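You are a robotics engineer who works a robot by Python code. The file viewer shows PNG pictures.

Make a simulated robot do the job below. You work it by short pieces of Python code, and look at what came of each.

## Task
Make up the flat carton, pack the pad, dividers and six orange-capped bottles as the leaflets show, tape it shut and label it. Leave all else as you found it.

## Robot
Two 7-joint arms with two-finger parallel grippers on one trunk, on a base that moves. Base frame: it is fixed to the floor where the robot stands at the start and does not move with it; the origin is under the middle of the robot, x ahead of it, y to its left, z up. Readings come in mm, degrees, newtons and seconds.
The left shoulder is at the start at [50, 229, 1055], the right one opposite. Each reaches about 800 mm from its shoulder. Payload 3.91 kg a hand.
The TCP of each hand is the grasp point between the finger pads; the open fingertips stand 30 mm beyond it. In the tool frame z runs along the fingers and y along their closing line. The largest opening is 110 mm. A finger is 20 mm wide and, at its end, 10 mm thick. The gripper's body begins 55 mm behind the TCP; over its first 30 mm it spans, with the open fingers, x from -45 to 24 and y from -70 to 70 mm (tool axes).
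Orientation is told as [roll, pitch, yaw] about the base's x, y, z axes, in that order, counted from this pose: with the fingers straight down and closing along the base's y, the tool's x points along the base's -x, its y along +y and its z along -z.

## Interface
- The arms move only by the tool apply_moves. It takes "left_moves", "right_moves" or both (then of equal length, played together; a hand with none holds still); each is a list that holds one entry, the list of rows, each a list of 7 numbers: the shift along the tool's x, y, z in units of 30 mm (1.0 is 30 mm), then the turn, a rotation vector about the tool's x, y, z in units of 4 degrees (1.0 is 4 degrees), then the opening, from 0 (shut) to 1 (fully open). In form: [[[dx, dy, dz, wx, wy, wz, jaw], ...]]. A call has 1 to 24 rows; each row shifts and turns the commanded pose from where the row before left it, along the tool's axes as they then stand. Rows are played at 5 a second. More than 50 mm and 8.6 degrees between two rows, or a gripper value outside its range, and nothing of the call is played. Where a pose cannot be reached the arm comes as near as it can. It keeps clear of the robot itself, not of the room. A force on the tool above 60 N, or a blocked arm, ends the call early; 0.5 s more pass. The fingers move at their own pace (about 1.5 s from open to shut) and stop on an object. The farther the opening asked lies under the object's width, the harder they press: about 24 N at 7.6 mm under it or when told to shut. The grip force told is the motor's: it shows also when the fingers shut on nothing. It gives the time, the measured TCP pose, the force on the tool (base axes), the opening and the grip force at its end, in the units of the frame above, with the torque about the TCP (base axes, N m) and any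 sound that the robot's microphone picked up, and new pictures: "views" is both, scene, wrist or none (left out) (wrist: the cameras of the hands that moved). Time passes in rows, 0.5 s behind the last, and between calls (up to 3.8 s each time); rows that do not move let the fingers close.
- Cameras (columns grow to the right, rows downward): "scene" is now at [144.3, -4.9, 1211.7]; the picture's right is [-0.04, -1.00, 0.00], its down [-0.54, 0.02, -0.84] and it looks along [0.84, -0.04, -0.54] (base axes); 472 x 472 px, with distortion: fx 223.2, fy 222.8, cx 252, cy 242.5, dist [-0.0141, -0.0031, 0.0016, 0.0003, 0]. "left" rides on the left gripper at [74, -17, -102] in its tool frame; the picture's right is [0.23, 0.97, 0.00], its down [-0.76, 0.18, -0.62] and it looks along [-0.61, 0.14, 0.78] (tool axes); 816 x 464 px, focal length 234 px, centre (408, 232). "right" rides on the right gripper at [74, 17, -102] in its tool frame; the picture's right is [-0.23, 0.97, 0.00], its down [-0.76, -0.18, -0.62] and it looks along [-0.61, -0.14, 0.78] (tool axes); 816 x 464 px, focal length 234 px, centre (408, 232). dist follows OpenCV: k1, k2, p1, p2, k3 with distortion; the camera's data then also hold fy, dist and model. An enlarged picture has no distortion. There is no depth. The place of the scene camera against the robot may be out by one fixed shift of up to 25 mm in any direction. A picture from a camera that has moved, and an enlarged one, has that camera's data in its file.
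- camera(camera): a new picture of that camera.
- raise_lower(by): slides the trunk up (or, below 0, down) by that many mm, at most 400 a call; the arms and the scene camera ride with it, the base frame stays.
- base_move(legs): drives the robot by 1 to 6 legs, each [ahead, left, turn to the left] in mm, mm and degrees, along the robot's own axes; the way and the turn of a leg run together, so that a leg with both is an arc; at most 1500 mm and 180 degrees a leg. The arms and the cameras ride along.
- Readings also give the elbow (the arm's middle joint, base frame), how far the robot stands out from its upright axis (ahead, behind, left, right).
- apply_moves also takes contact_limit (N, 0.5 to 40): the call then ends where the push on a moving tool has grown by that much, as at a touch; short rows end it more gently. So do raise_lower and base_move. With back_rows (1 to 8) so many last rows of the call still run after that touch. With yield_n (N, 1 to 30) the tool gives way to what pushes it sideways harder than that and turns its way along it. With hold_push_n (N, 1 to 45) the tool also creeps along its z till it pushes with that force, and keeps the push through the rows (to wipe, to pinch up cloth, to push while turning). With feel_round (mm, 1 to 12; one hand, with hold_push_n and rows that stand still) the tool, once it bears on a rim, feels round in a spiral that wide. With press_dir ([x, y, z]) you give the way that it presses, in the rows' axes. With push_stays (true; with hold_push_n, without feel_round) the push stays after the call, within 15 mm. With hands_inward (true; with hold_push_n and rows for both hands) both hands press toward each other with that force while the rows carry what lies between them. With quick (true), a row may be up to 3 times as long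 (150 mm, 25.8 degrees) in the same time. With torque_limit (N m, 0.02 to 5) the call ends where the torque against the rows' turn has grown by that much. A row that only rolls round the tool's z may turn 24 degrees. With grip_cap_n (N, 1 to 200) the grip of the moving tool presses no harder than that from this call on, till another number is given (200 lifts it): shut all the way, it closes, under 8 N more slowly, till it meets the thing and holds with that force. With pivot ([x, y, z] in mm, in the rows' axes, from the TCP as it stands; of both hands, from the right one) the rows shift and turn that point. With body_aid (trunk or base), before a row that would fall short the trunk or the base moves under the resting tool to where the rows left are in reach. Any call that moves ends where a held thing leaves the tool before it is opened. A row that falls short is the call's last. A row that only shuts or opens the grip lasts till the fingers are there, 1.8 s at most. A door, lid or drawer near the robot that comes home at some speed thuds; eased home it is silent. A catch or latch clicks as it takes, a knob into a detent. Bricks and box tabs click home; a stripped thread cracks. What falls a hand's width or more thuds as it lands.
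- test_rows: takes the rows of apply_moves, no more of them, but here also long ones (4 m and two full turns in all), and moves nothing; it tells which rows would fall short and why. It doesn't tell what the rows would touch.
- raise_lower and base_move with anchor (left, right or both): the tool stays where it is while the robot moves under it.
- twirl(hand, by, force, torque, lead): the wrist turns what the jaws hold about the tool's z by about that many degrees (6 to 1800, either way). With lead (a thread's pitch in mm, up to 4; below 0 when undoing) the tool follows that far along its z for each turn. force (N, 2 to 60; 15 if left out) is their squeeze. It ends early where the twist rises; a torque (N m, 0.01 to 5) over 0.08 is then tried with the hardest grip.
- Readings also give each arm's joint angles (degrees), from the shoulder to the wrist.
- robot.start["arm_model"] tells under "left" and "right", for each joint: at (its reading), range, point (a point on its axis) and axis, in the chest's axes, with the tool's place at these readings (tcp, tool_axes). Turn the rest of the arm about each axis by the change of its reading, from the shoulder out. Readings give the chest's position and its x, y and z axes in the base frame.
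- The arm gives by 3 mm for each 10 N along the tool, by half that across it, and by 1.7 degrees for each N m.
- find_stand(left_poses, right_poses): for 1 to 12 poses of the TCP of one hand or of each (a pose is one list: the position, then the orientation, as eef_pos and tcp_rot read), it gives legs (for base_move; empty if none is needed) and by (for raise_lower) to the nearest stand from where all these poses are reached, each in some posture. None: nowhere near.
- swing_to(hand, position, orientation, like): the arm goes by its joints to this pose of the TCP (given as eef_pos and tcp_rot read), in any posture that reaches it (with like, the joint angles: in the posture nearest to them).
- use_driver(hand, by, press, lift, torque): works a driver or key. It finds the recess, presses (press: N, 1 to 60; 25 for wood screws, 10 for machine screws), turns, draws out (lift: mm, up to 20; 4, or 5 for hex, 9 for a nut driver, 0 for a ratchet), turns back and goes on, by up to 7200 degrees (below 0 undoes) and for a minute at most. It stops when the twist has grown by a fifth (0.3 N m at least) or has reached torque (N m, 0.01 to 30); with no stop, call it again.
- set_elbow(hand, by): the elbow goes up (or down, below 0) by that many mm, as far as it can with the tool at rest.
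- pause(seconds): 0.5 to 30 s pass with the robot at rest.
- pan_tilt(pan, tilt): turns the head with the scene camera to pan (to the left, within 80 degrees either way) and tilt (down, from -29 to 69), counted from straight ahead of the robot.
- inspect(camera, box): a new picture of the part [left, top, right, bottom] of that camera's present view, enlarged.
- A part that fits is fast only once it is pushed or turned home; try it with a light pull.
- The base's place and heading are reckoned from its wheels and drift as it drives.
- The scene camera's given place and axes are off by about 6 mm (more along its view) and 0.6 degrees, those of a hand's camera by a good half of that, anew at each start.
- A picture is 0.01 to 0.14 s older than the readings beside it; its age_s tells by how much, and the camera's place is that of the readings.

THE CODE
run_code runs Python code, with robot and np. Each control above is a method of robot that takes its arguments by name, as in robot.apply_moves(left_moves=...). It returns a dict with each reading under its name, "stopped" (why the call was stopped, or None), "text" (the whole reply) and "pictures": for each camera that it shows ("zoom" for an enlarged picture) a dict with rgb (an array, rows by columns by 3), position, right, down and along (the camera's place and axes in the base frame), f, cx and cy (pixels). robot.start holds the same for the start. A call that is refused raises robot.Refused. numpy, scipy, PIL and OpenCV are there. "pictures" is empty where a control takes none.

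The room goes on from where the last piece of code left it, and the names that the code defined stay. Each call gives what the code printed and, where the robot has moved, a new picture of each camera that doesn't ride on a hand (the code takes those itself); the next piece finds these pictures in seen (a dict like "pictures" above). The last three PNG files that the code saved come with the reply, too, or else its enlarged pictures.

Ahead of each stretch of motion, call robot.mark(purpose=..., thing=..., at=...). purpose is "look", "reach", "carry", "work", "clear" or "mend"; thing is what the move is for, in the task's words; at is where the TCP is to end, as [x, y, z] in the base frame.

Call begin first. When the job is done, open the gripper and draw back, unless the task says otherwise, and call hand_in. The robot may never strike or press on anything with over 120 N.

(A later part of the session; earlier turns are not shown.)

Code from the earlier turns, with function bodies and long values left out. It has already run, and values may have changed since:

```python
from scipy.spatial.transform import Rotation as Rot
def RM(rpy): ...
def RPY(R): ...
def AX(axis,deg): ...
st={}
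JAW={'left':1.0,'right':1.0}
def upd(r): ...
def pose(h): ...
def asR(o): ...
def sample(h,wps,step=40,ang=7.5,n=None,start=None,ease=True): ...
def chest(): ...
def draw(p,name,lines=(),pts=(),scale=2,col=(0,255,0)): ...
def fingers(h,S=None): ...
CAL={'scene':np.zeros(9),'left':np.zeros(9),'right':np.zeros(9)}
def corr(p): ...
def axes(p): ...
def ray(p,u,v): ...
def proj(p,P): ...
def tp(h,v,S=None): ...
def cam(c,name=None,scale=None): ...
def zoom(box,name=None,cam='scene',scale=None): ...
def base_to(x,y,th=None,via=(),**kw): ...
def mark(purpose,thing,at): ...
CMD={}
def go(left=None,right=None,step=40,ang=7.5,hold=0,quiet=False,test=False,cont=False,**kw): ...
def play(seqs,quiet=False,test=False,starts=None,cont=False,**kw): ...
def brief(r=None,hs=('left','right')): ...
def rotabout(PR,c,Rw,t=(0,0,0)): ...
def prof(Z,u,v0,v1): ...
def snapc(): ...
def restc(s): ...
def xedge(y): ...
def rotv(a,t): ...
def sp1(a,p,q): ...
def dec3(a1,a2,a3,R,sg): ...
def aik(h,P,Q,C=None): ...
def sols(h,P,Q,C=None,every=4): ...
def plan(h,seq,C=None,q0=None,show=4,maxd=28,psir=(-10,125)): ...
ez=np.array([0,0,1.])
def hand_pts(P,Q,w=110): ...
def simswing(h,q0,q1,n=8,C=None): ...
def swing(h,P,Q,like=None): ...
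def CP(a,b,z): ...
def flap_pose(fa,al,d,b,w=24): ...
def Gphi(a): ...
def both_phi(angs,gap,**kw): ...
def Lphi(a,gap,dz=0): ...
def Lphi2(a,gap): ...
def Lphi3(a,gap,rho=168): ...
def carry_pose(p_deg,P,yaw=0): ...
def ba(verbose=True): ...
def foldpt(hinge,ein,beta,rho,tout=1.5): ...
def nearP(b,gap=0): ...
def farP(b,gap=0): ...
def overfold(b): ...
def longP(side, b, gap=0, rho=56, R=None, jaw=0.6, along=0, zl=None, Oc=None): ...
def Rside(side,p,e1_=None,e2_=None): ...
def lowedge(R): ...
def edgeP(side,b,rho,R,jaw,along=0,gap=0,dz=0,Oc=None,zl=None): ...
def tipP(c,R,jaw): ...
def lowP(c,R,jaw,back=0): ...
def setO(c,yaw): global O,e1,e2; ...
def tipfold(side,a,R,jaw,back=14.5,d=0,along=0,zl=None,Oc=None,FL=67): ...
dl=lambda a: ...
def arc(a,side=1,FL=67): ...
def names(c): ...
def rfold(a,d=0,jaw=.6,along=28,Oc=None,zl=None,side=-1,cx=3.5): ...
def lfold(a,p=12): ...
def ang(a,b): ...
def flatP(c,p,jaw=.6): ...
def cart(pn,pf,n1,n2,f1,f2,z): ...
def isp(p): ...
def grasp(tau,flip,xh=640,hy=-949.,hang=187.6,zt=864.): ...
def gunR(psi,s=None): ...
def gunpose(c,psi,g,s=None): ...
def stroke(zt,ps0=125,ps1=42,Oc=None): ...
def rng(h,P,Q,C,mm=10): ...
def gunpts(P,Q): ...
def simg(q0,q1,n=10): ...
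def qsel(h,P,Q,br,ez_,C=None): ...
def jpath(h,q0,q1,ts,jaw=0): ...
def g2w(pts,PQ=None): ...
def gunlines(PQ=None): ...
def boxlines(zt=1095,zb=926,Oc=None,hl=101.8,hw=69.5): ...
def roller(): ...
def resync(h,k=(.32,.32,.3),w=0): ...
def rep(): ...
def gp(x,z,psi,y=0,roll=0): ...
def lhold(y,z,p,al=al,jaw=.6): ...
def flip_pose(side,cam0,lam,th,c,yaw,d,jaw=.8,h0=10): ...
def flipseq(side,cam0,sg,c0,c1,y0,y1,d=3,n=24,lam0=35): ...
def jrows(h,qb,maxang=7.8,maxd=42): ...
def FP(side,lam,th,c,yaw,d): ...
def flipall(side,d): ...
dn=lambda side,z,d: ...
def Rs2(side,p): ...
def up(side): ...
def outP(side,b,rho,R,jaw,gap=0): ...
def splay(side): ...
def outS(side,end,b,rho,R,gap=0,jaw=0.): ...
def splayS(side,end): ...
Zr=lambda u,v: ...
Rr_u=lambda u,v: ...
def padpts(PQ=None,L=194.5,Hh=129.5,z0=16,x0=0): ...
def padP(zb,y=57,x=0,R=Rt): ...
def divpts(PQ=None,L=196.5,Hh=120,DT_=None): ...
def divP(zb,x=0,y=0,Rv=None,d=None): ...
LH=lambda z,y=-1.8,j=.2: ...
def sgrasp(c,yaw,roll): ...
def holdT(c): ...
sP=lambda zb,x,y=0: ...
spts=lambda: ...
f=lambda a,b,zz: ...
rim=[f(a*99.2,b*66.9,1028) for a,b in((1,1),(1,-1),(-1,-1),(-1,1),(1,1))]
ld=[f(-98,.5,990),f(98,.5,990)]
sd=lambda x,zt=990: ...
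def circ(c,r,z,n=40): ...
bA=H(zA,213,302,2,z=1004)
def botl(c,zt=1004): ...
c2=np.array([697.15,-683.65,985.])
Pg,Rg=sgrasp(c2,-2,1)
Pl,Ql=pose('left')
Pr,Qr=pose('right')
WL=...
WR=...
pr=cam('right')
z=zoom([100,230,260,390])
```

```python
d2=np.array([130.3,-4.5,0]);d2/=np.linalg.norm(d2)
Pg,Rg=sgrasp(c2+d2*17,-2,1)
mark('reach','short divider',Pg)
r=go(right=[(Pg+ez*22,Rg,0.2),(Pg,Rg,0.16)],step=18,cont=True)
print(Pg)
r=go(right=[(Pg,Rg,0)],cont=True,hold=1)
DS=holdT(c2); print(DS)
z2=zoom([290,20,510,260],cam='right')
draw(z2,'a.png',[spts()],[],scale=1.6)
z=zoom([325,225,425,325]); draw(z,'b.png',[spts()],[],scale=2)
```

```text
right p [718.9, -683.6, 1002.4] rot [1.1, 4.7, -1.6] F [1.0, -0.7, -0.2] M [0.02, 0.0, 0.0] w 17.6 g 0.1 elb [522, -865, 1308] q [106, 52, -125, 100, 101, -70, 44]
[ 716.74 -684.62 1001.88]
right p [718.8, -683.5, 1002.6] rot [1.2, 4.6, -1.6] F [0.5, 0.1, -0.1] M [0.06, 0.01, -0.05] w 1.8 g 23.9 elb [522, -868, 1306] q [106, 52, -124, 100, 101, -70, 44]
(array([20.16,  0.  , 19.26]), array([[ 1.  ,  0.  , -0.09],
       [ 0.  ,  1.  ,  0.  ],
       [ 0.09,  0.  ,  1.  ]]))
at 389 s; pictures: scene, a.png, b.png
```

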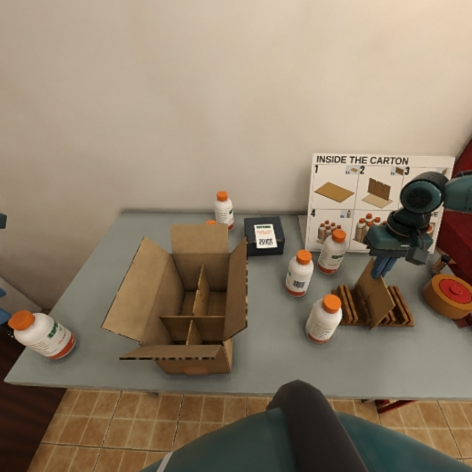

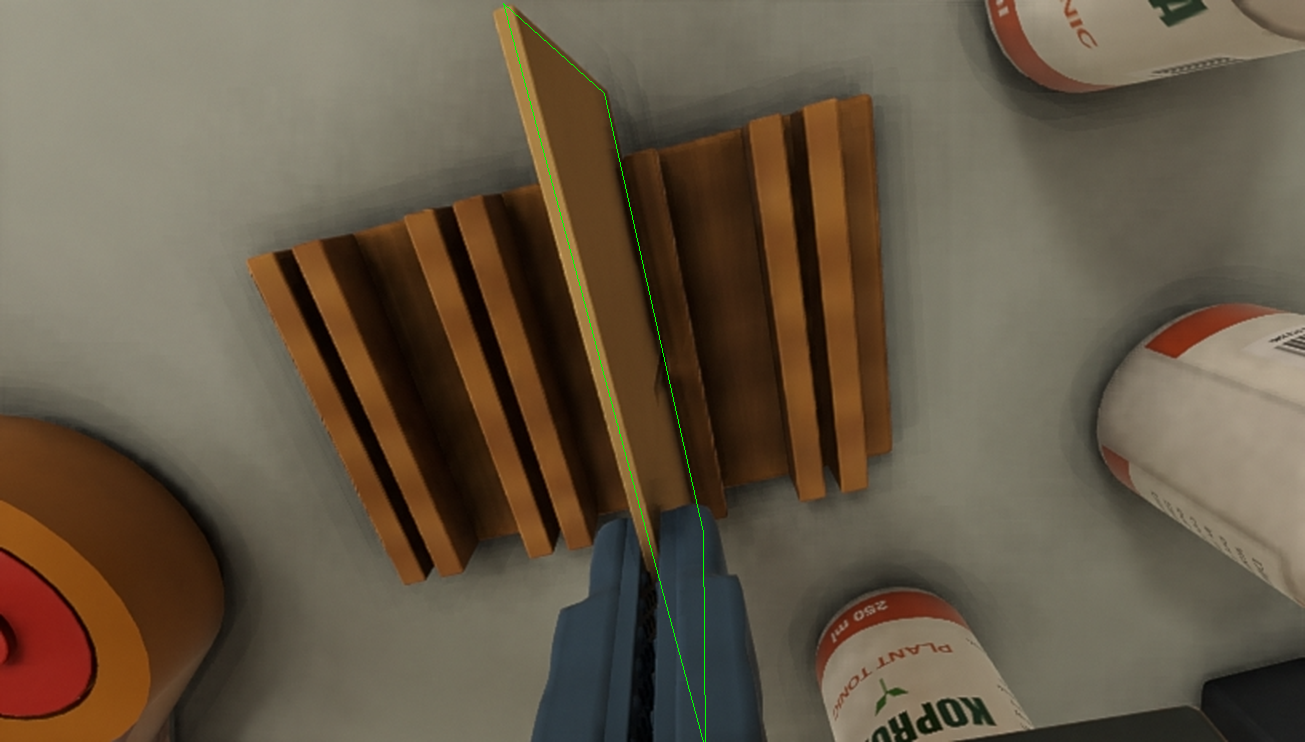

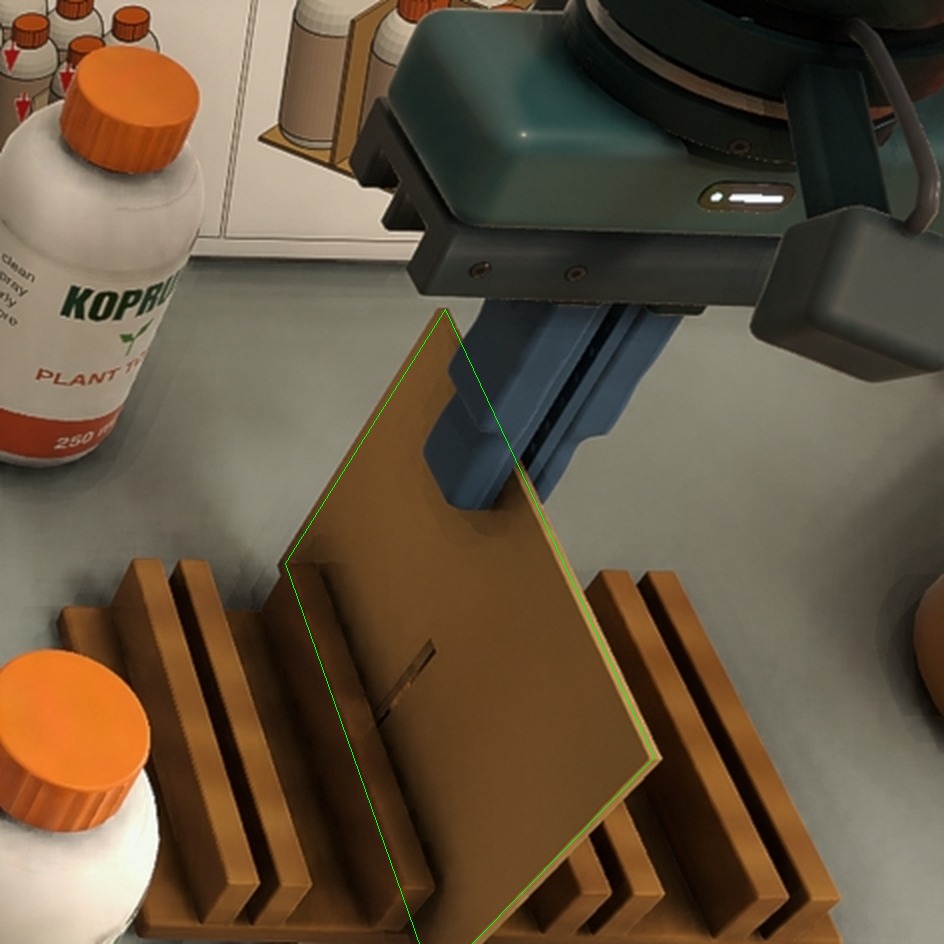

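```python
P,Q=CMD['right']; up=-(Q@DS[1])[:,2]
hi=sP(1097,30,-12)
W=[(P+up*40,Q,0),(P+up*40+[-5,5,70],Q@AX([0,0,1],-5),0),((703,-650,1170),RM([0,5,15]),0),((675,-480,1232),RM([0,5,58]),0),(hi[0],hi[1],0),sP(1075,34.5,0.5),sP(1034,34.5,0.5)]
m,_=plan('right',sample('right',W,start=CMD['right'])+[sP(z_,34.5,.5) for z_ in(990,950,910,870)],q0=st['right_joint angles'])
if m>2:
    mark('carry','short divider',sP(870.5,34.5,.5)[0])
    r=go(right=W[:1],step=20,cont=True,contact_limit=6)
    if not r['stopped']:
        r=go(right=W[1:],step=40,cont=True)
        z=zoom([100,210,260,370]); draw(z,'a.png',[spts(),rim,ld],[f(34.5,.5,990)],scale=2)
        z2=zoom([290,20,510,230],cam='right'); draw(z2,'b.png',[spts(),rim,ld],[f(34.5,.5,990)],scale=1.6)
        print(CMD['right'][0],spts())
```

```text
0 [ 717. -685. 1042.] q [ 107   55 -118  101  101  -78   44] m 29 elb [ 509. -874. 1308.] wr [ 733. -689. 1231.]
4 [ 703. -650. 1170.] q [ 126   49 -120  103  115  -88   32] m 26 elb [ 502. -853. 1382.] wr [ 719. -646. 1359.]
8 [ 684. -537. 1211.] q [ 131   31 -116  102  125  -86   17] m 28 elb [ 534. -776. 1434.] wr [ 696. -525. 1401.]
12 [ 674. -407. 1233.] q [121  12 -98  89 121 -94   6] m 20 elb [ 586. -677. 1417.] wr [ 680. -391. 1422.]
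16 [ 672. -260. 1234.] q [ 116  -16  -91   60  115 -100  -13] m 7 elb [ 585. -529. 1388.] wr [ 672. -244. 1424.]
20 [ 677. -248. 1127.] q [ 98 -17 -89  64  97 -97  -9] m 6 elb [ 609. -524. 1302.] wr [ 677. -231. 1317.]
23 [ 677. -248. 1007.] q [ 80 -17 -91  63  80 -93  -9] m 6 elb [ 608. -524. 1212.] wr [ 677. -231. 1197.]
min margin 5 
right p [718.8, -684.0, 1043.0] rot [1.1, 4.6, -1.6] F [-0.3, 0.6, 0.6] M [-0.02, -0.01, -0.01] w 1.8 g 23.6 elb [510, -873, 1320] q [110, 53, -122, 101, 103, -75, 44]
right p [678.3, -248.0, 1172.2] rot [0.0, 5.0, 89.9] F [0.4, -0.7, 0.1] M [0.01, -0.01, 0.0] w 1.8 g 23.9 elb [587, -518, 1368] q [112, -18, -98, 60, 114, -93, -14]
[ 676.92 -247.92 1171.43] [[ 678.15 -334.51 1154.77]
 [ 678.38 -205.01 1154.77]
 [ 678.38 -205.01 1034.77]
 [ 678.15 -334.51 1034.77]
 [ 678.15 -334.51 1154.77]]
at 395 s; pictures: scene, a.png, b.png
```

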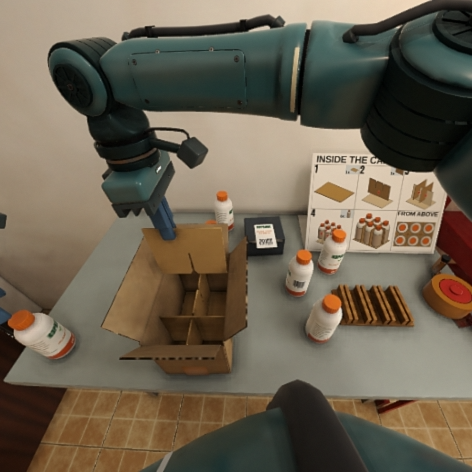

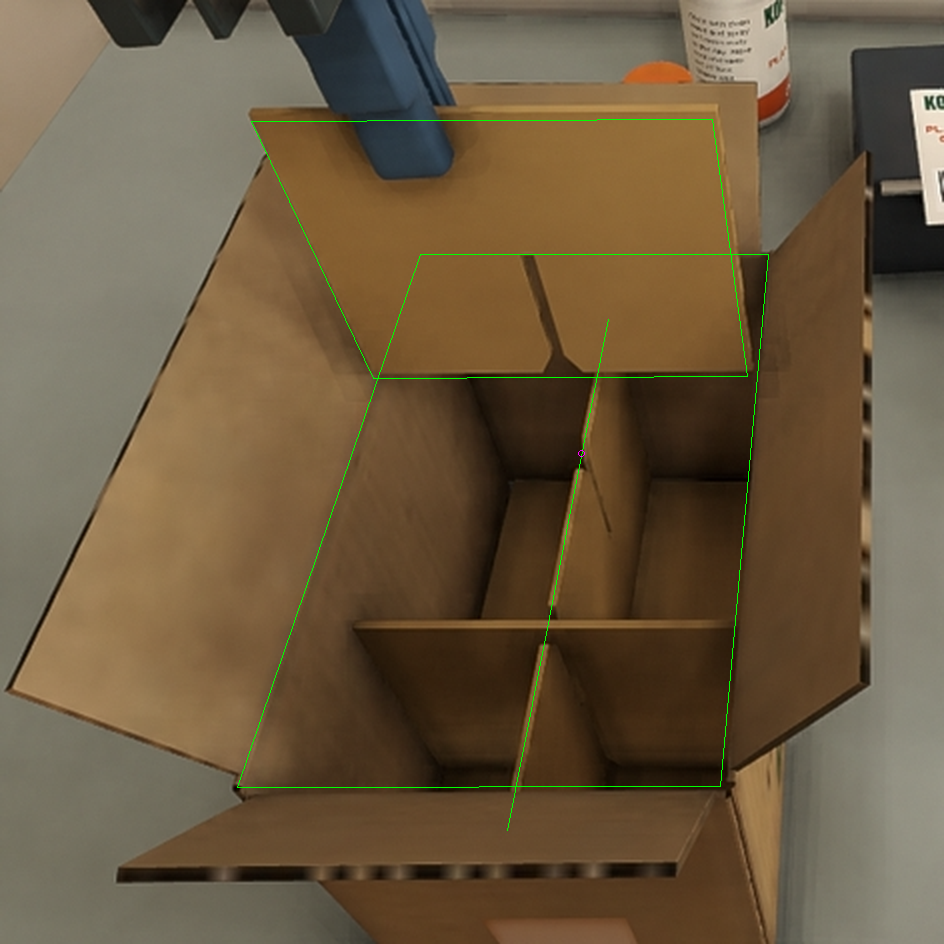

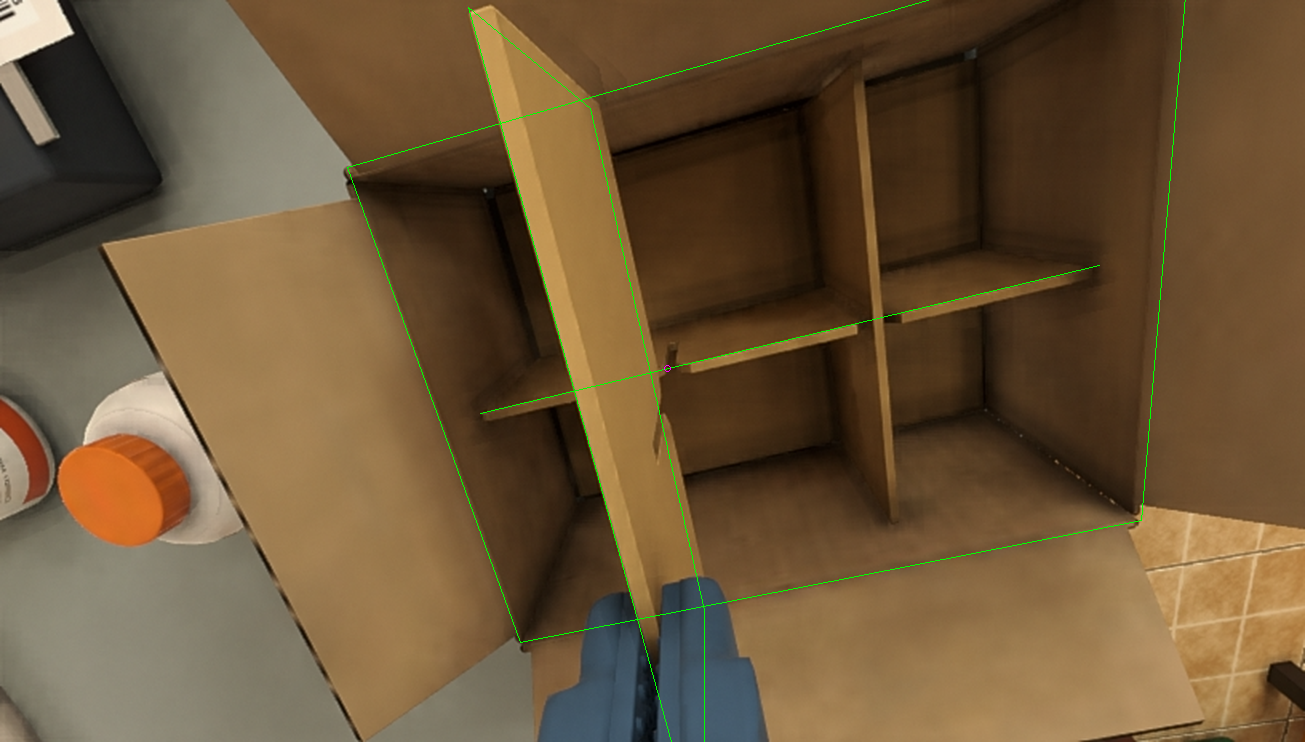

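```python
r=go(right=[sP(1010,33.4,1.2),sP(965,33.4,1.2)],step=12,cont=True,contact_limit=3.5)
print(spts()[2:4])
if not r['stopped']:
    r=go(right=[sP(870.0,33.4,1.2)],step=12,cont=True,contact_limit=4)
z=zoom([100,210,260,370]); draw(z,'a.png',[spts(),rim,ld],[f(34.5,.5,990)],scale=2)
z2=zoom([200,0,620,260],cam='right'); draw(z2,'b.png',[spts(),rim,ld],[f(34.5,.5,990)],scale=1.6)
print(CMD['right'][0],spts())
```

```text
right p [676.0, -247.6, 1103.0] rot [0.0, 5.0, 89.9] F [1.0, 0.9, -0.5] M [0.02, 0.02, 0.01] w 1.8 g 24.1 elb [600, -518, 1335] q [106, -18, -103, 64, 111, -86, -11]
[[ 676.08 -204.61  965.57]
 [ 675.85 -334.11  965.57]]
right p [675.4, -245.3, 1008.6] rot [0.0, 5.0, 89.9] F [0.4, -0.5, 0.2] M [0.01, 0.0, -0.02] w 1.8 g 24.3 elb [602, -506, 1288] q [96, -20, -112, 63, 106, -77, -11]
[ 675.82 -247.22 1007.43] [[ 675.25 -331.81  991.17]
 [ 675.48 -202.31  991.17]
 [ 675.48 -202.31  871.17]
 [ 675.25 -331.81  871.17]
 [ 675.25 -331.81  991.17]]
at 402 s; pictures: scene, a.png, b.png
```

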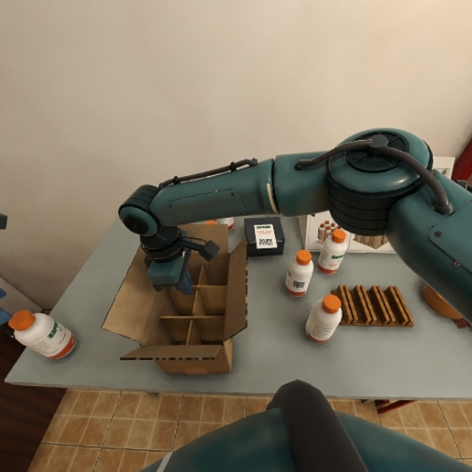

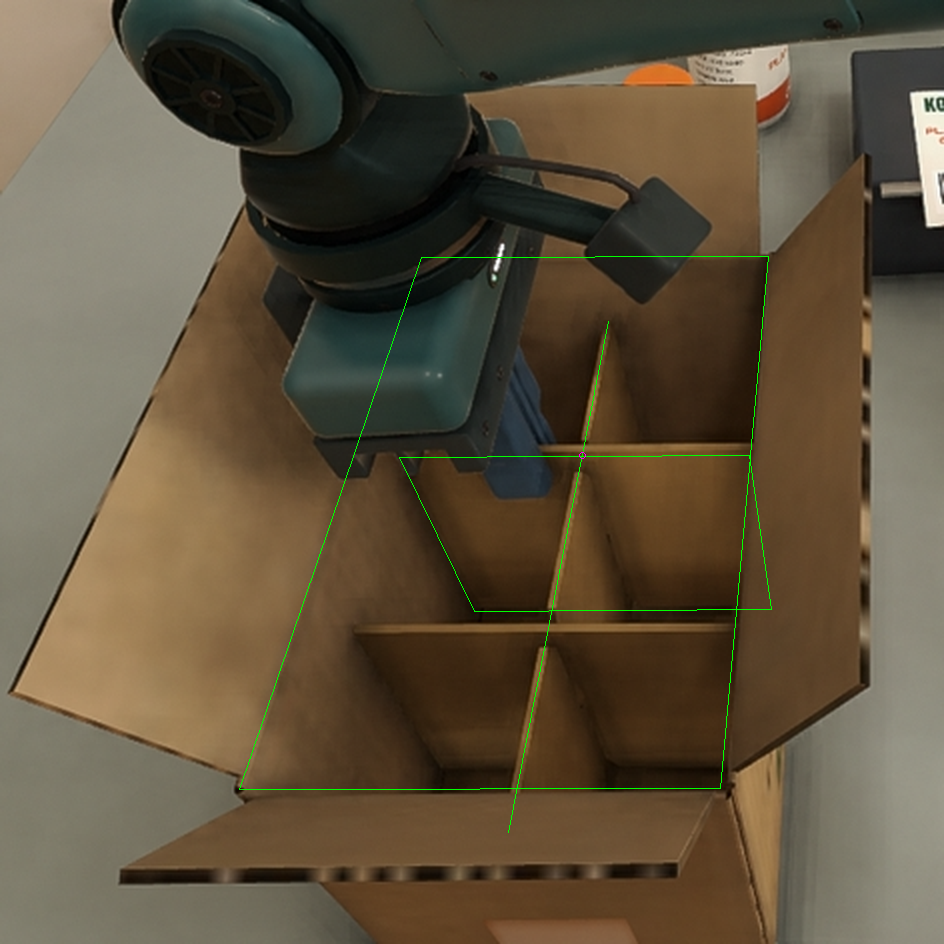

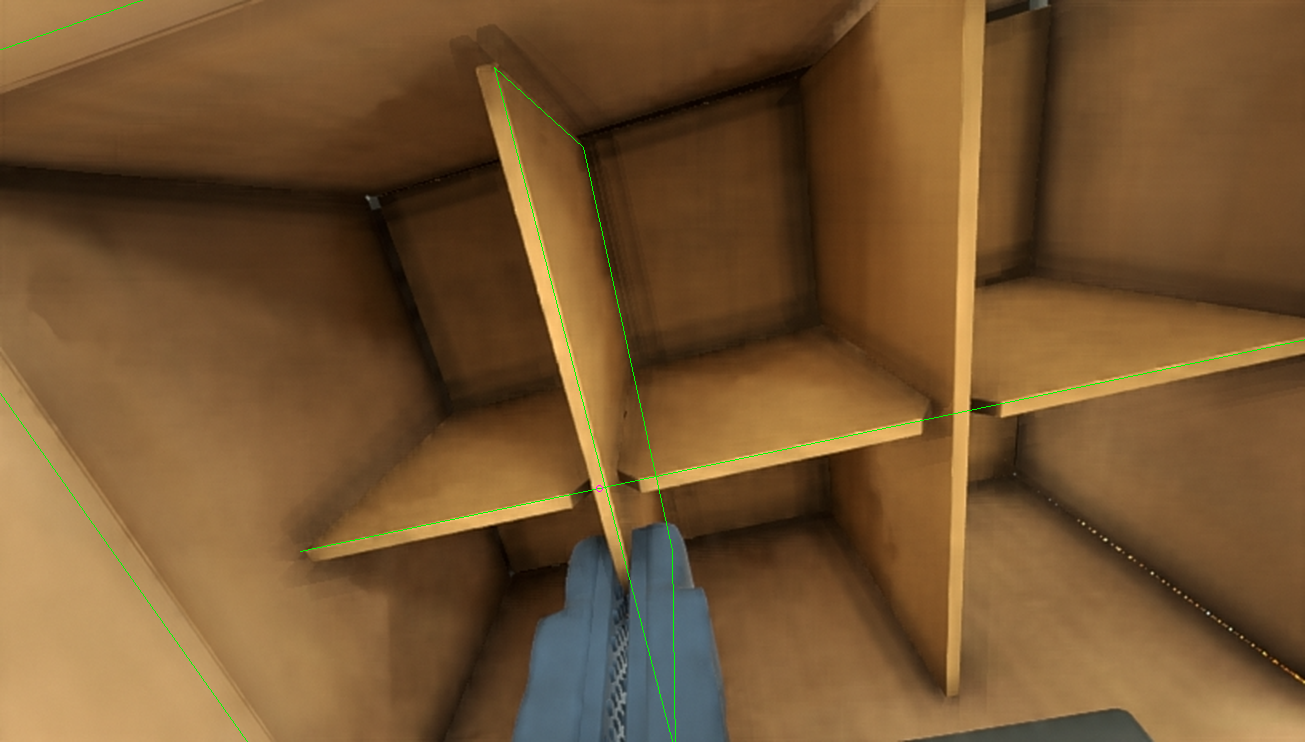

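```python
pl=cam('left'); draw(pl,'a.png',botl(bA)+fingers('left'),[],scale=1.5)
zl=zoom([320,90,520,290],cam='left'); draw(zl,'b.png',botl(bA),[],scale=1.6)
zD=zoom([275,220,365,350]); draw(zD,'c.png',botl([759,-509])+botl([829,-612])+botl([634,-544]),[],scale=2)
```

```text
at 402 s; pictures: a.png, b.png, c.png
```

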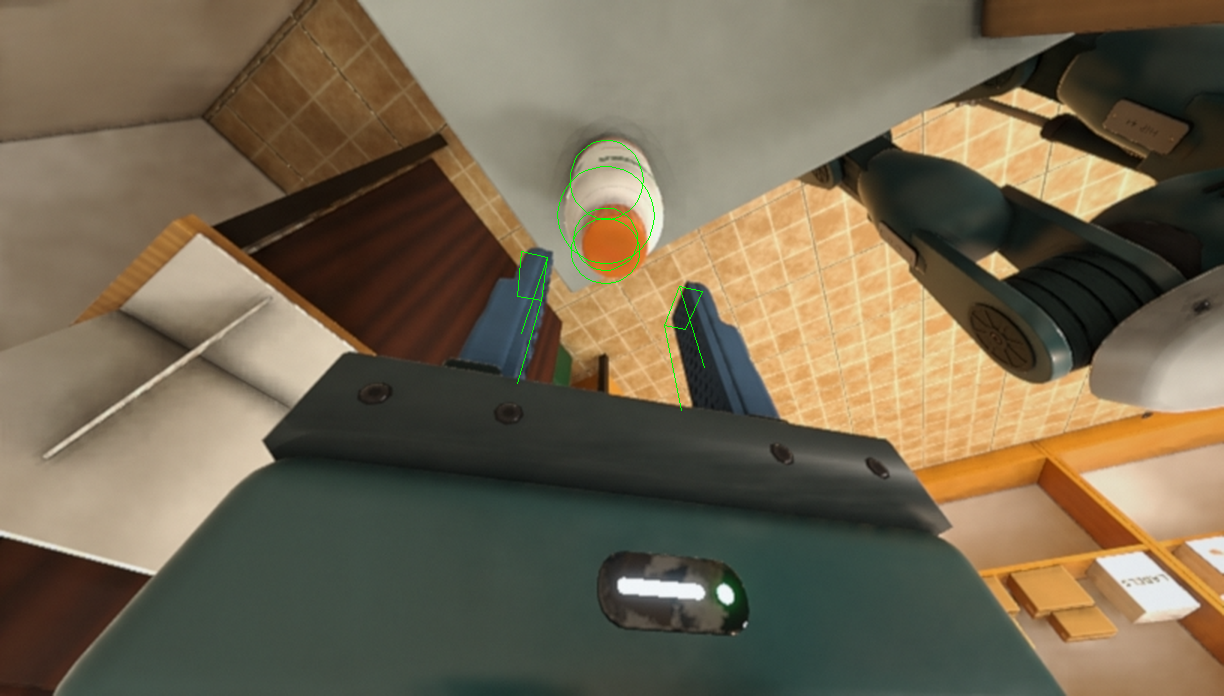

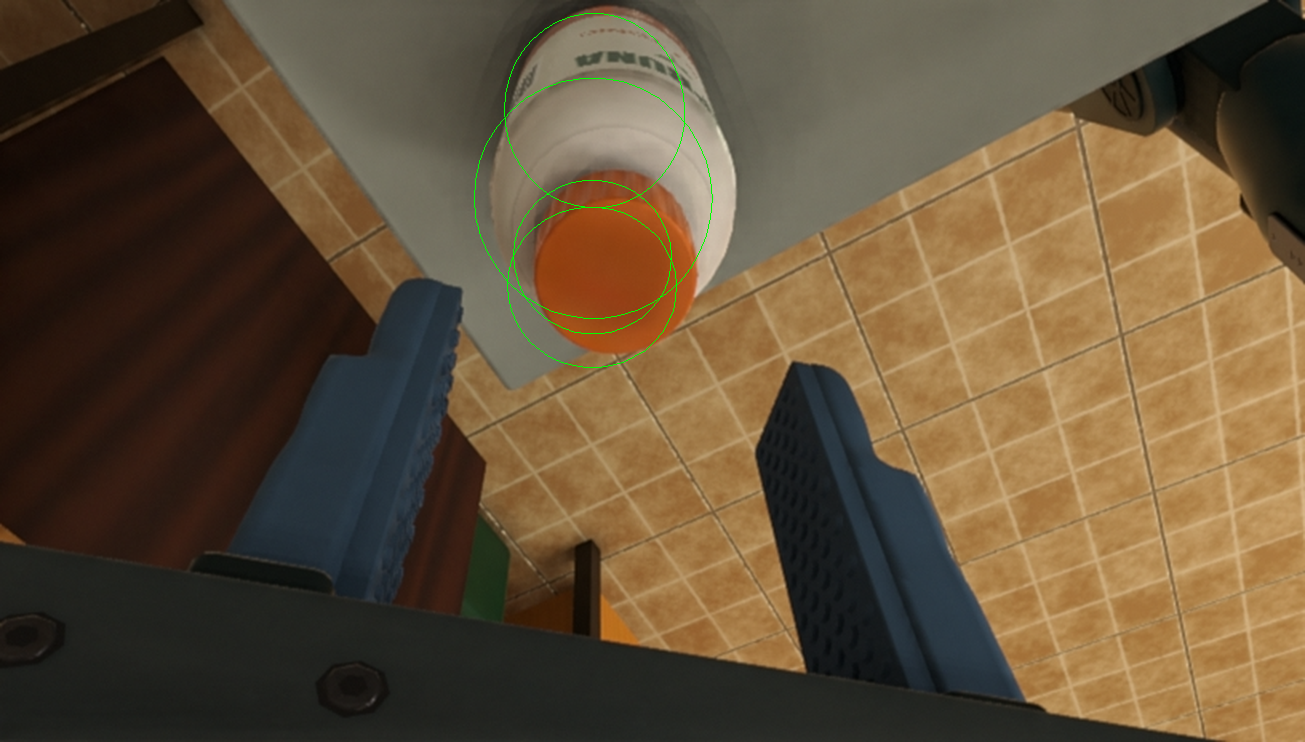

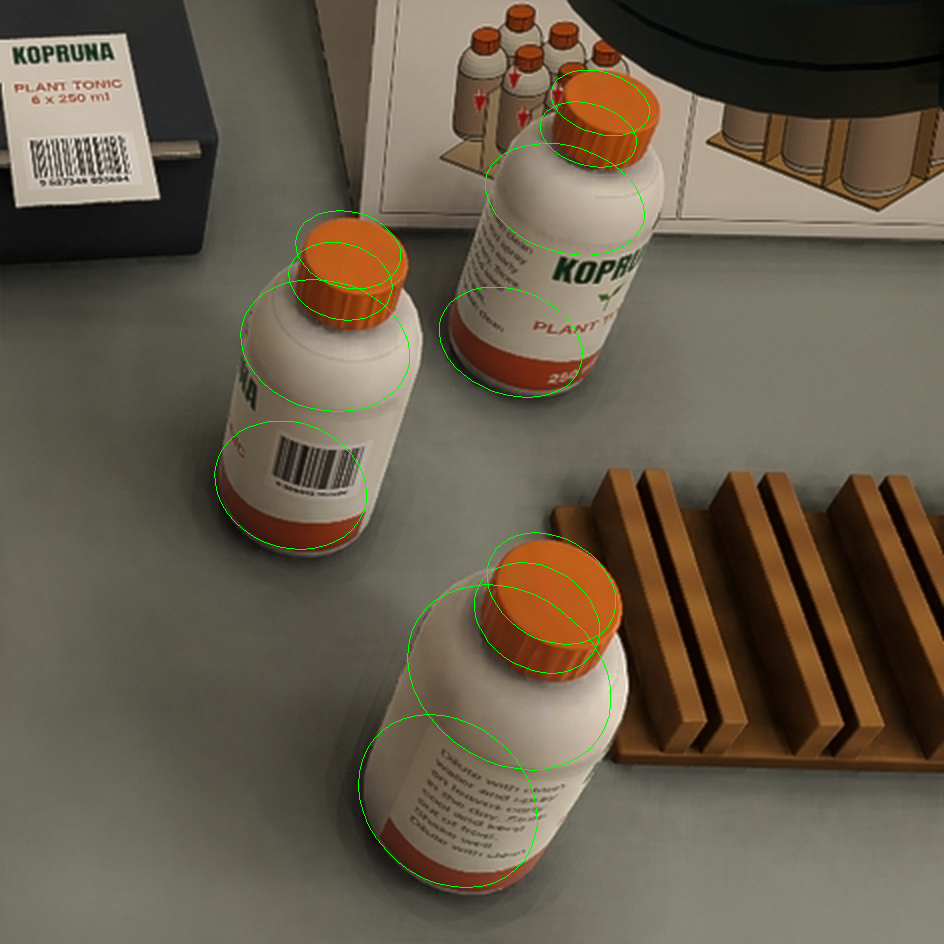

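```python
import cv2
from scipy.optimize import least_squares
from scipy import ndimage as ndi
def capmask(p,c0,zt):
    im=cv2.GaussianBlur(p['rgb'].astype(np.float32),(0,0),1.2); R_,G_,B_=im[...,0],im[...,1]+1,im[...,2]
    m=(R_/G_>1.72)&(R_>60)&(B_/R_<0.36)
    m=ndi.binary_opening(m,iterations=2); lab,n=ndi.label(m)
    uv=proj(p,[np.array([c0[0],c0[1],zt-5])])[0]
    d,ix=ndi.distance_transform_edt(lab==0,return_indices=True); v=int(np.clip(uv[1],0,m.shape[0]-1));u=int(np.clip(uv[0],0,m.shape[1]-1))
    mm=ndi.binary_fill_holes(lab==lab[ix[0][v,u],ix[1][v,u]]); vv,uu=np.where(mm); return np.c_[uu,vv].astype(float)
TH=np.linspace(0,2*np.pi,24,endpoint=False); DIRS=np.c_[np.cos(TH),np.sin(TH)]
def capres(p,sup,x,y,zt,r,h=16):
    uv=proj(p,circ((x,y),r,zt,48)+circ((x,y),r,zt-h,48)); return (uv@DIRS.T).max(0)-sup
def capfit(p,c0,zt=1004,r=None,quiet=False):
    sup=(capmask(p,c0,zt)@DIRS.T).max(0)+.5
    s=least_squares(lambda v:capres(p,sup,v[0],v[1],zt,r or v[2]),[c0[0],c0[1],17.],loss='soft_l1')
    if not quiet: print('cap',np.round(s.x,1),'rms',np.round(np.sqrt(np.mean(s.fun**2)),2))
    return np.array([s.x[0],s.x[1],zt])
def capfit2(ps,c0,zt=1004):
    sups=[(capmask(p,c0,zt)@DIRS.T).max(0)+.5 for p in ps]
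    s=least_squares(lambda v:np.concatenate([capres(p,sp,*v)/p['f']*1000 for p,sp in zip(ps,sups)]),[c0[0],c0[1],zt,17.,16.],loss='soft_l1')
    print('cap2',np.round(s.x,1),'rms',np.round(np.sqrt(np.mean(s.fun**2)),2)); return s.x
zA=zoom([0,290,90,380])
for zt in(1002,1004,1006):
    capfit(zl,bA,zt); capfit(zA,bA,zt)
capfit2([zl,zA],bA)
bD=capfit(zD,[759,-509]); bE=capfit(zD,[829,-612]); bF=capfit(zD,[634,-544])
print(CAL)
```

```text
cap [597.5  53.6  16.5] rms 1.21
cap [599.8  60.8  17.5] rms 1.26
cap [598.2  53.2  16.3] rms 1.21
cap [598.9  58.7  17.4] rms 1.23
cap [599.   52.8  16.1] rms 1.2
cap [597.9  56.5  17.3] rms 1.2
cap2 [ 598.8   53.  1006.5   16.    16.6] rms 5.84
cap [ 755.5 -510.7   17.1] rms 0.73
cap [ 830.1 -614.6   18.1] rms 2.03
cap [ 632.2 -545.9   17.5] rms 1.24
{'scene': array([-0.81,  2.03,  0.74, -0.35,  0.19,  0.16,  4.44, 18.65,  9.8 ]), 'left': array([-0.36,  1.48,  3.58, -0.27,  0.21, -0.04,  0.  ,  0.  ,  0.  ]), 'right': array([ 3.41,  0.51,  1.25,  0.26, -0.08, -0.35,  0.  ,  0.  ,  0.  ])}
at 402 s; pictures: 599_zoom.png
```

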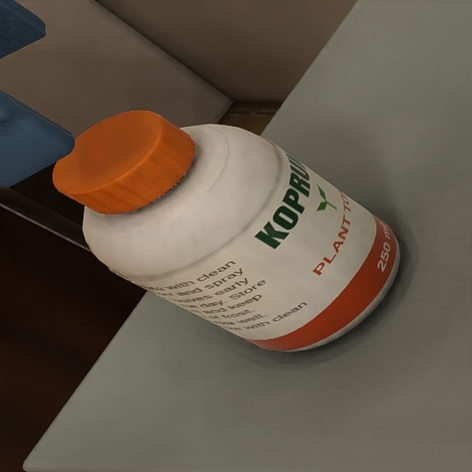

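```python
from scipy.spatial.transform import Slerp
def smooth(h,wps,step=40,ang=7.5,rad=50,n=None,start=None,ease=0.45):
    """rounded path through waypoints (pos,R,jaw[,rad]); evenly paced with gentle ends"""
    p,R=start if start is not None else CMD[h]; K=[(np.array(p,float),R,JAW[h],0)]
    for w in wps:
        w=list(w)+[None]*(4-len(w)); K.append((K[-1][0] if w[0] is None else np.array(w[0],float),K[-1][1] if w[1] is None else asR(w[1]),K[-1][2] if w[2] is None else w[2],rad if w[3] is None else w[3]))
    def mix(a,b,t): return (a[0]+t*(b[0]-a[0]),a[1]@Rot.from_rotvec(Rot.from_matrix(a[1].T@b[1]).as_rotvec()*t).as_matrix(),a[2]+t*(b[2]-a[2]))
    D=[K[0][:3]]
    for i in range(1,len(K)):
        if i==len(K)-1: seg=[K[i][:3]]
        else:
            la=np.linalg.norm(K[i][0]-K[i-1][0])+1e-6; lb=np.linalg.norm(K[i+1][0]-K[i][0])+1e-6
            a=mix(K[i],K[i-1],min(K[i][3]/la,.5 if i>1 else .9)); b=mix(K[i],K[i+1],min(K[i][3]/lb,.5 if i<len(K)-2 else .9))
            seg=[mix(mix(a,K[i],t),mix(K[i],b,t),t) for t in np.linspace(0,1,9)]
        D+=seg
    L=np.r_[0,np.cumsum([max(np.linalg.norm(b[0]-a[0])/step,np.degrees(Rot.from_matrix(a[1].T@b[1]).magnitude())/ang,1e-6) for a,b in zip(D,D[1:])])]
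    def prof(m):
        w=np.ones(m)
        if m>=3: w[0]=w[-1]=ease
        if m>=6: w[1]=w[-2]=(1+ease)/2+.1
        return w
    m=1
    while prof(m).sum()<L[-1]-1e-6: m+=1
    m=max(m,n or 0); w=prof(m); S_=np.cumsum(w)/w.sum()*L[-1]; out=[]
    for s in S_:
        i=int(np.clip(np.searchsorted(L,s-1e-9)-1,0,len(D)-2)); out.append(mix(D[i],D[i+1],min(1,(s-L[i])/(L[i+1]-L[i]))))
    return out
def both(L=None,R=None,**kw):
    seqs={h:list(s) for h,s in(('left',L),('right',R)) if s}
    n=max(len(s) for s in seqs.values())
    for s in seqs.values(): s+=[s[-1]]*(n-len(s))
    return play(seqs,cont=True,**kw)
P,Q=CMD['right']; P1=P+[0.5,-1.5,-2.3]
Rv=lambda y:RM([0,0,y])
SR=[(P1,Q,0),(P1,Q,0.08),(P1,Q,0.12)]
JAW_=dict(JAW); JAW['right']=0.12
SR+=smooth('right',[(P1+ez*128,Q,0.2,45),((650,-440,1140),Rv(70),0.45),((bF[0],bF[1],1120),Rv(45),0.5,40),((bF[0],bF[1],1062),Rv(45),0.5)],start=(P1,Q))
JAW.update(JAW_)
gA=np.array([598.8,55,1021.])
SL=smooth('left',[(gA,Rv(135),0.5)],step=12)
SL=[(CMD['left'][0],CMD['left'][1],0.5)]*(len(SR)-len(SL))+SL
plan('right',SR,q0=st['right_joint angles'])
for s in SR: print(np.round(s[0]),round(s[2],2))
```

```text
0 [ 676. -249. 1005.] q [ 82 -17 -94  63  83 -90  -9] m 6 elb [ 608. -524. 1221.] wr [ 676. -232. 1194.]
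4 [ 676. -249. 1053.] q [ 87 -17 -90  65  86 -95  -9] m 6 elb [ 611. -526. 1245.] wr [ 676. -232. 1242.]
8 [ 665. -334. 1136.] q [106   2 -95  88 106 -89   4] m 24 elb [ 619. -622. 1342.] wr [ 665. -325. 1326.]
12 [ 643. -480. 1132.] q [ 114   30 -104  115  108  -80   20] m 29 elb [ 577. -770. 1369.] wr [ 643. -480. 1322.]
16 [ 632. -546. 1062.] q [ 109   41 -113  123   97  -74   33] m 20 elb [ 553. -824. 1334.] wr [ 632. -546. 1252.]
min margin 6 
[ 676. -249. 1005.] 0
[ 676. -249. 1005.] 0.08
[ 676. -249. 1005.] 0.12
[ 676. -249. 1022.] 0.13
[ 676. -249. 1053.] 0.15
[ 676. -249. 1091.] 0.17
[ 674. -262. 1124.] 0.21
[ 670. -297. 1135.] 0.26
[ 665. -334. 1136.] 0.31
[ 659. -371. 1138.] 0.36
[ 654. -409. 1138.] 0.41
[ 649. -446. 1137.] 0.44
[ 643. -480. 1132.] 0.47
[ 638. -510. 1126.] 0.48
[ 633. -538. 1108.] 0.5
[ 632. -546. 1079.] 0.5
[ 632. -546. 1062.] 0.5
at 402 s; pictures: none, as the robot has not moved
```

```python
mark('clear','short divider',P1+ez*128)
r=both(SL[:6],SR[:6],quiet=True) if False else None
mark('reach','bottle',[bF[0],bF[1],1062])
r=both(SL,SR)
zl=zoom([320,130,520,330],cam='left'); draw(zl,'a.png',botl(gA)+fingers('left'),[],scale=1.6); capfit(zl,gA)
zr=zoom([300,90,500,290],cam='right'); draw(zr,'b.png',botl(bF)+fingers('right'),[],scale=1.6); bF2=capfit(zr,bF)
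z=zoom([130,240,260,370]); draw(z,'c.png',[sd(-33),sd(34),rim,ld],[],scale=2); zc=z
```

```text
left p [597.5, 53.7, 1020.3] rot [0.4, 0.0, 135.2] F [0.8, -1.5, -0.3] M [0.01, 0.0, -0.02] w 54.5 g 0.0 elb [314, 134, 1241] q [118, 96, -125, 114, -95, 84, -25]
right p [633.6, -544.8, 1062.5] rot [0.0, -0.4, 45.4] F [0.8, -0.3, -0.2] M [-0.01, 0.0, 0.05] w 54.2 g 0.1 elb [553, -817, 1351] q [114, 40, -118, 124, 99, -70, 32]
cap [597.8  53.4  16.5] rms 1.09
cap [ 633.3 -546.8   16.6] rms 0.63
at 406 s; pictures: scene, a.png, b.png, c.png
```

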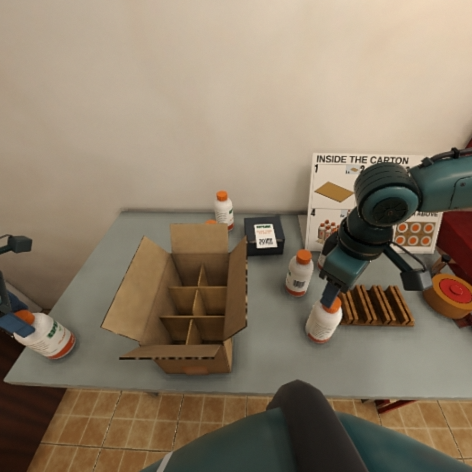

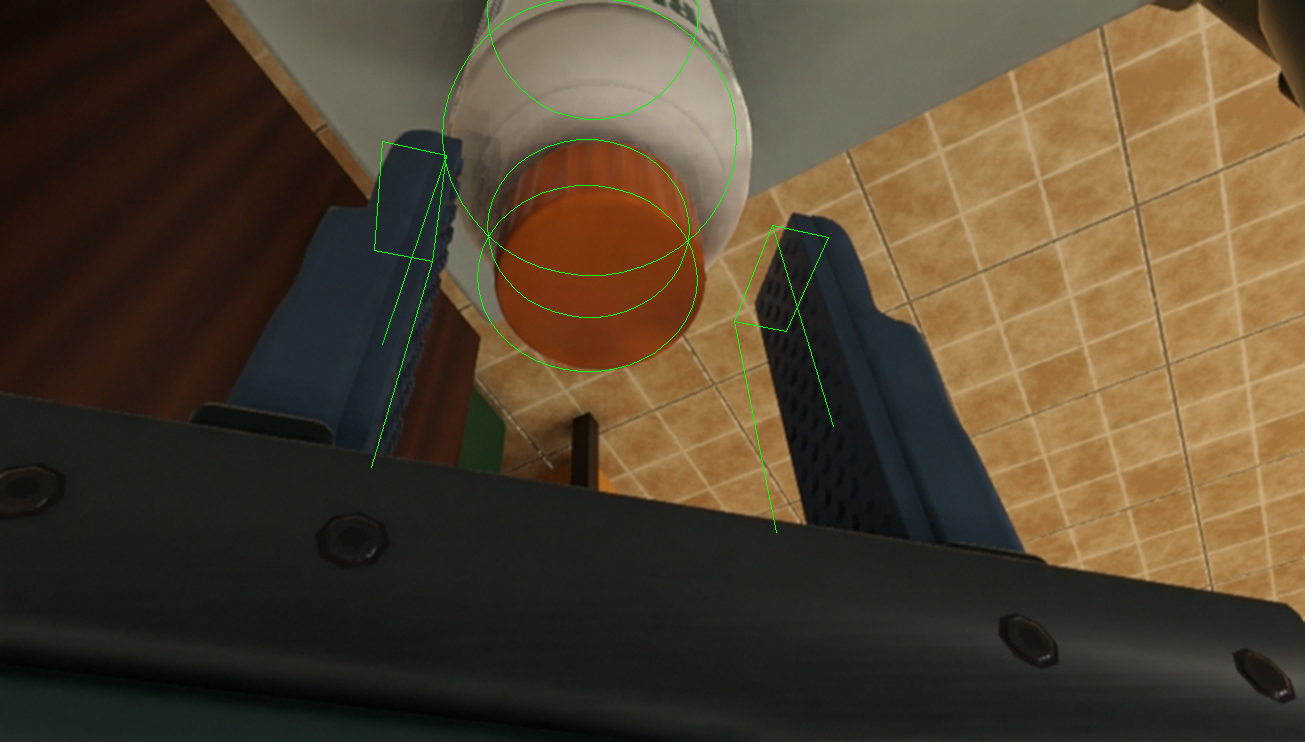

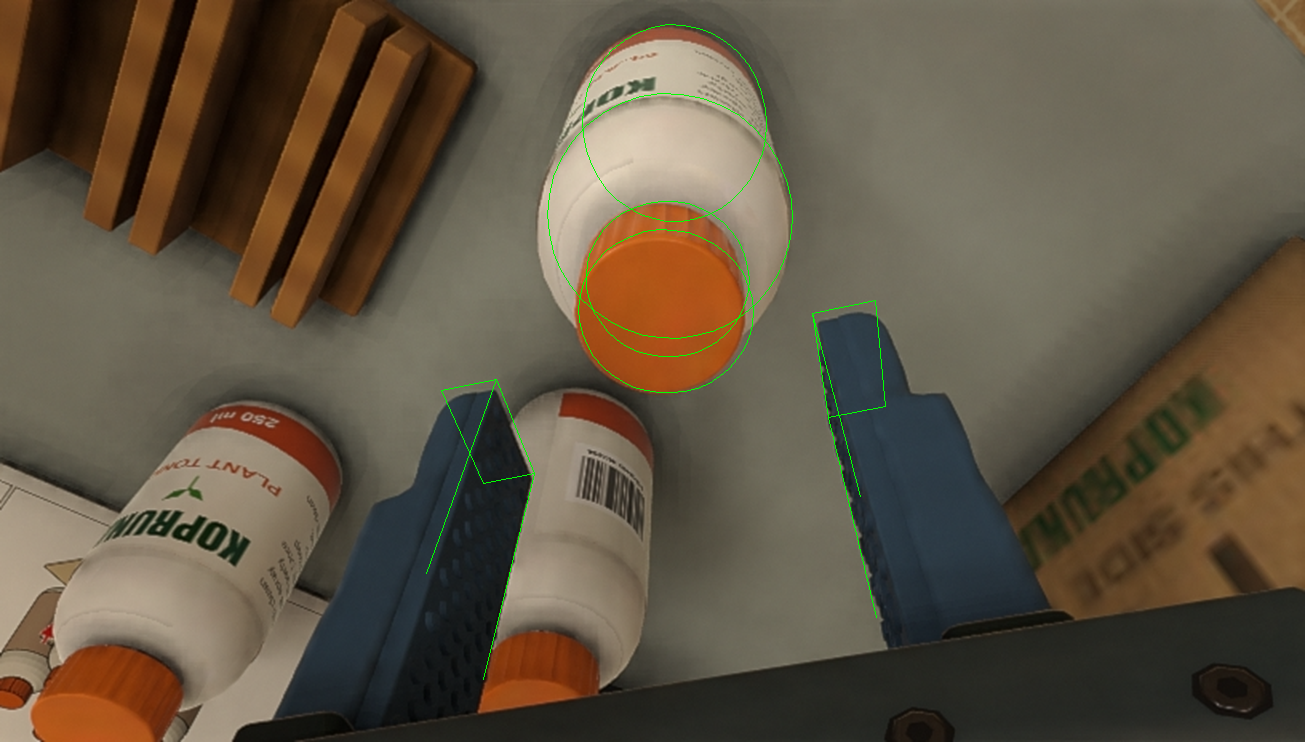

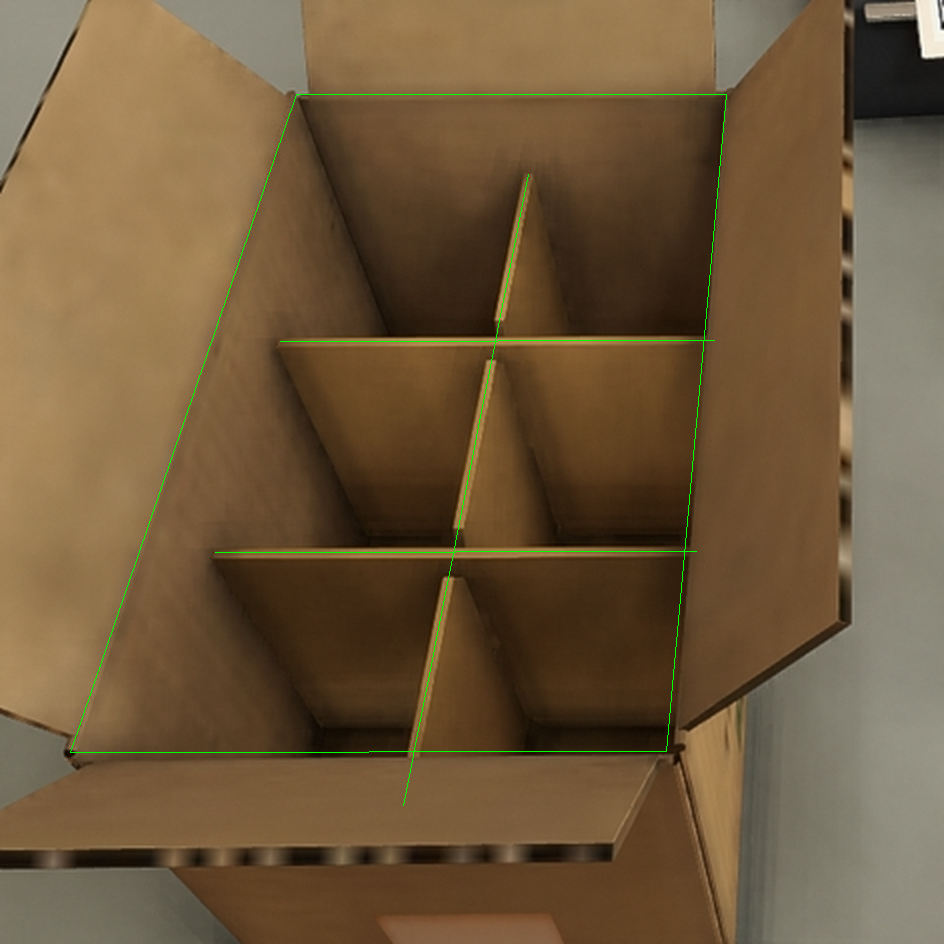

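```python
def fcorners(h,S):
    w=S[h+'_width']/2
    return np.array([tp(h,v,S) for v in[(10,-w,30),(10,w,30),(-10,w,30),(-10,-w,30)]])
print((proj(zl,fcorners('left',zl['S']))+.5)*1.6-.5)
print((proj(zr,fcorners('right',zr['S']))+.5)*1.6-.5)
a=zoom([380,130,480,230],'a.png',cam='left',scale=1.6); b=zoom([370,130,470,230],'b.png',cam='right',scale=1.6)
draw(a,'a.png',fingers('left'),scale=1.6); draw(b,'b.png',fingers('right'),scale=1.6)
print((proj(a,fcorners('left',a['S']))+.5)*1.6-.5)
print((proj(b,fcorners('right',b['S']))+.5)*1.6-.5)
```

```text
[[446.31 155.58]
 [772.61 225.89]
 [734.51 321.49]
 [432.87 261.99]]
[[496.09 379.53]
 [812.96 313.63]
 [828.16 417.94]
 [534.44 473.81]]
[[165.1  310.99]
 [817.74 451.62]
 [741.55 642.84]
 [138.21 523.82]]
[[190.41 461.94]
 [824.21 330.12]
 [854.62 538.75]
 [267.12 650.51]]
at 406 s; pictures: a.png, b.png
```

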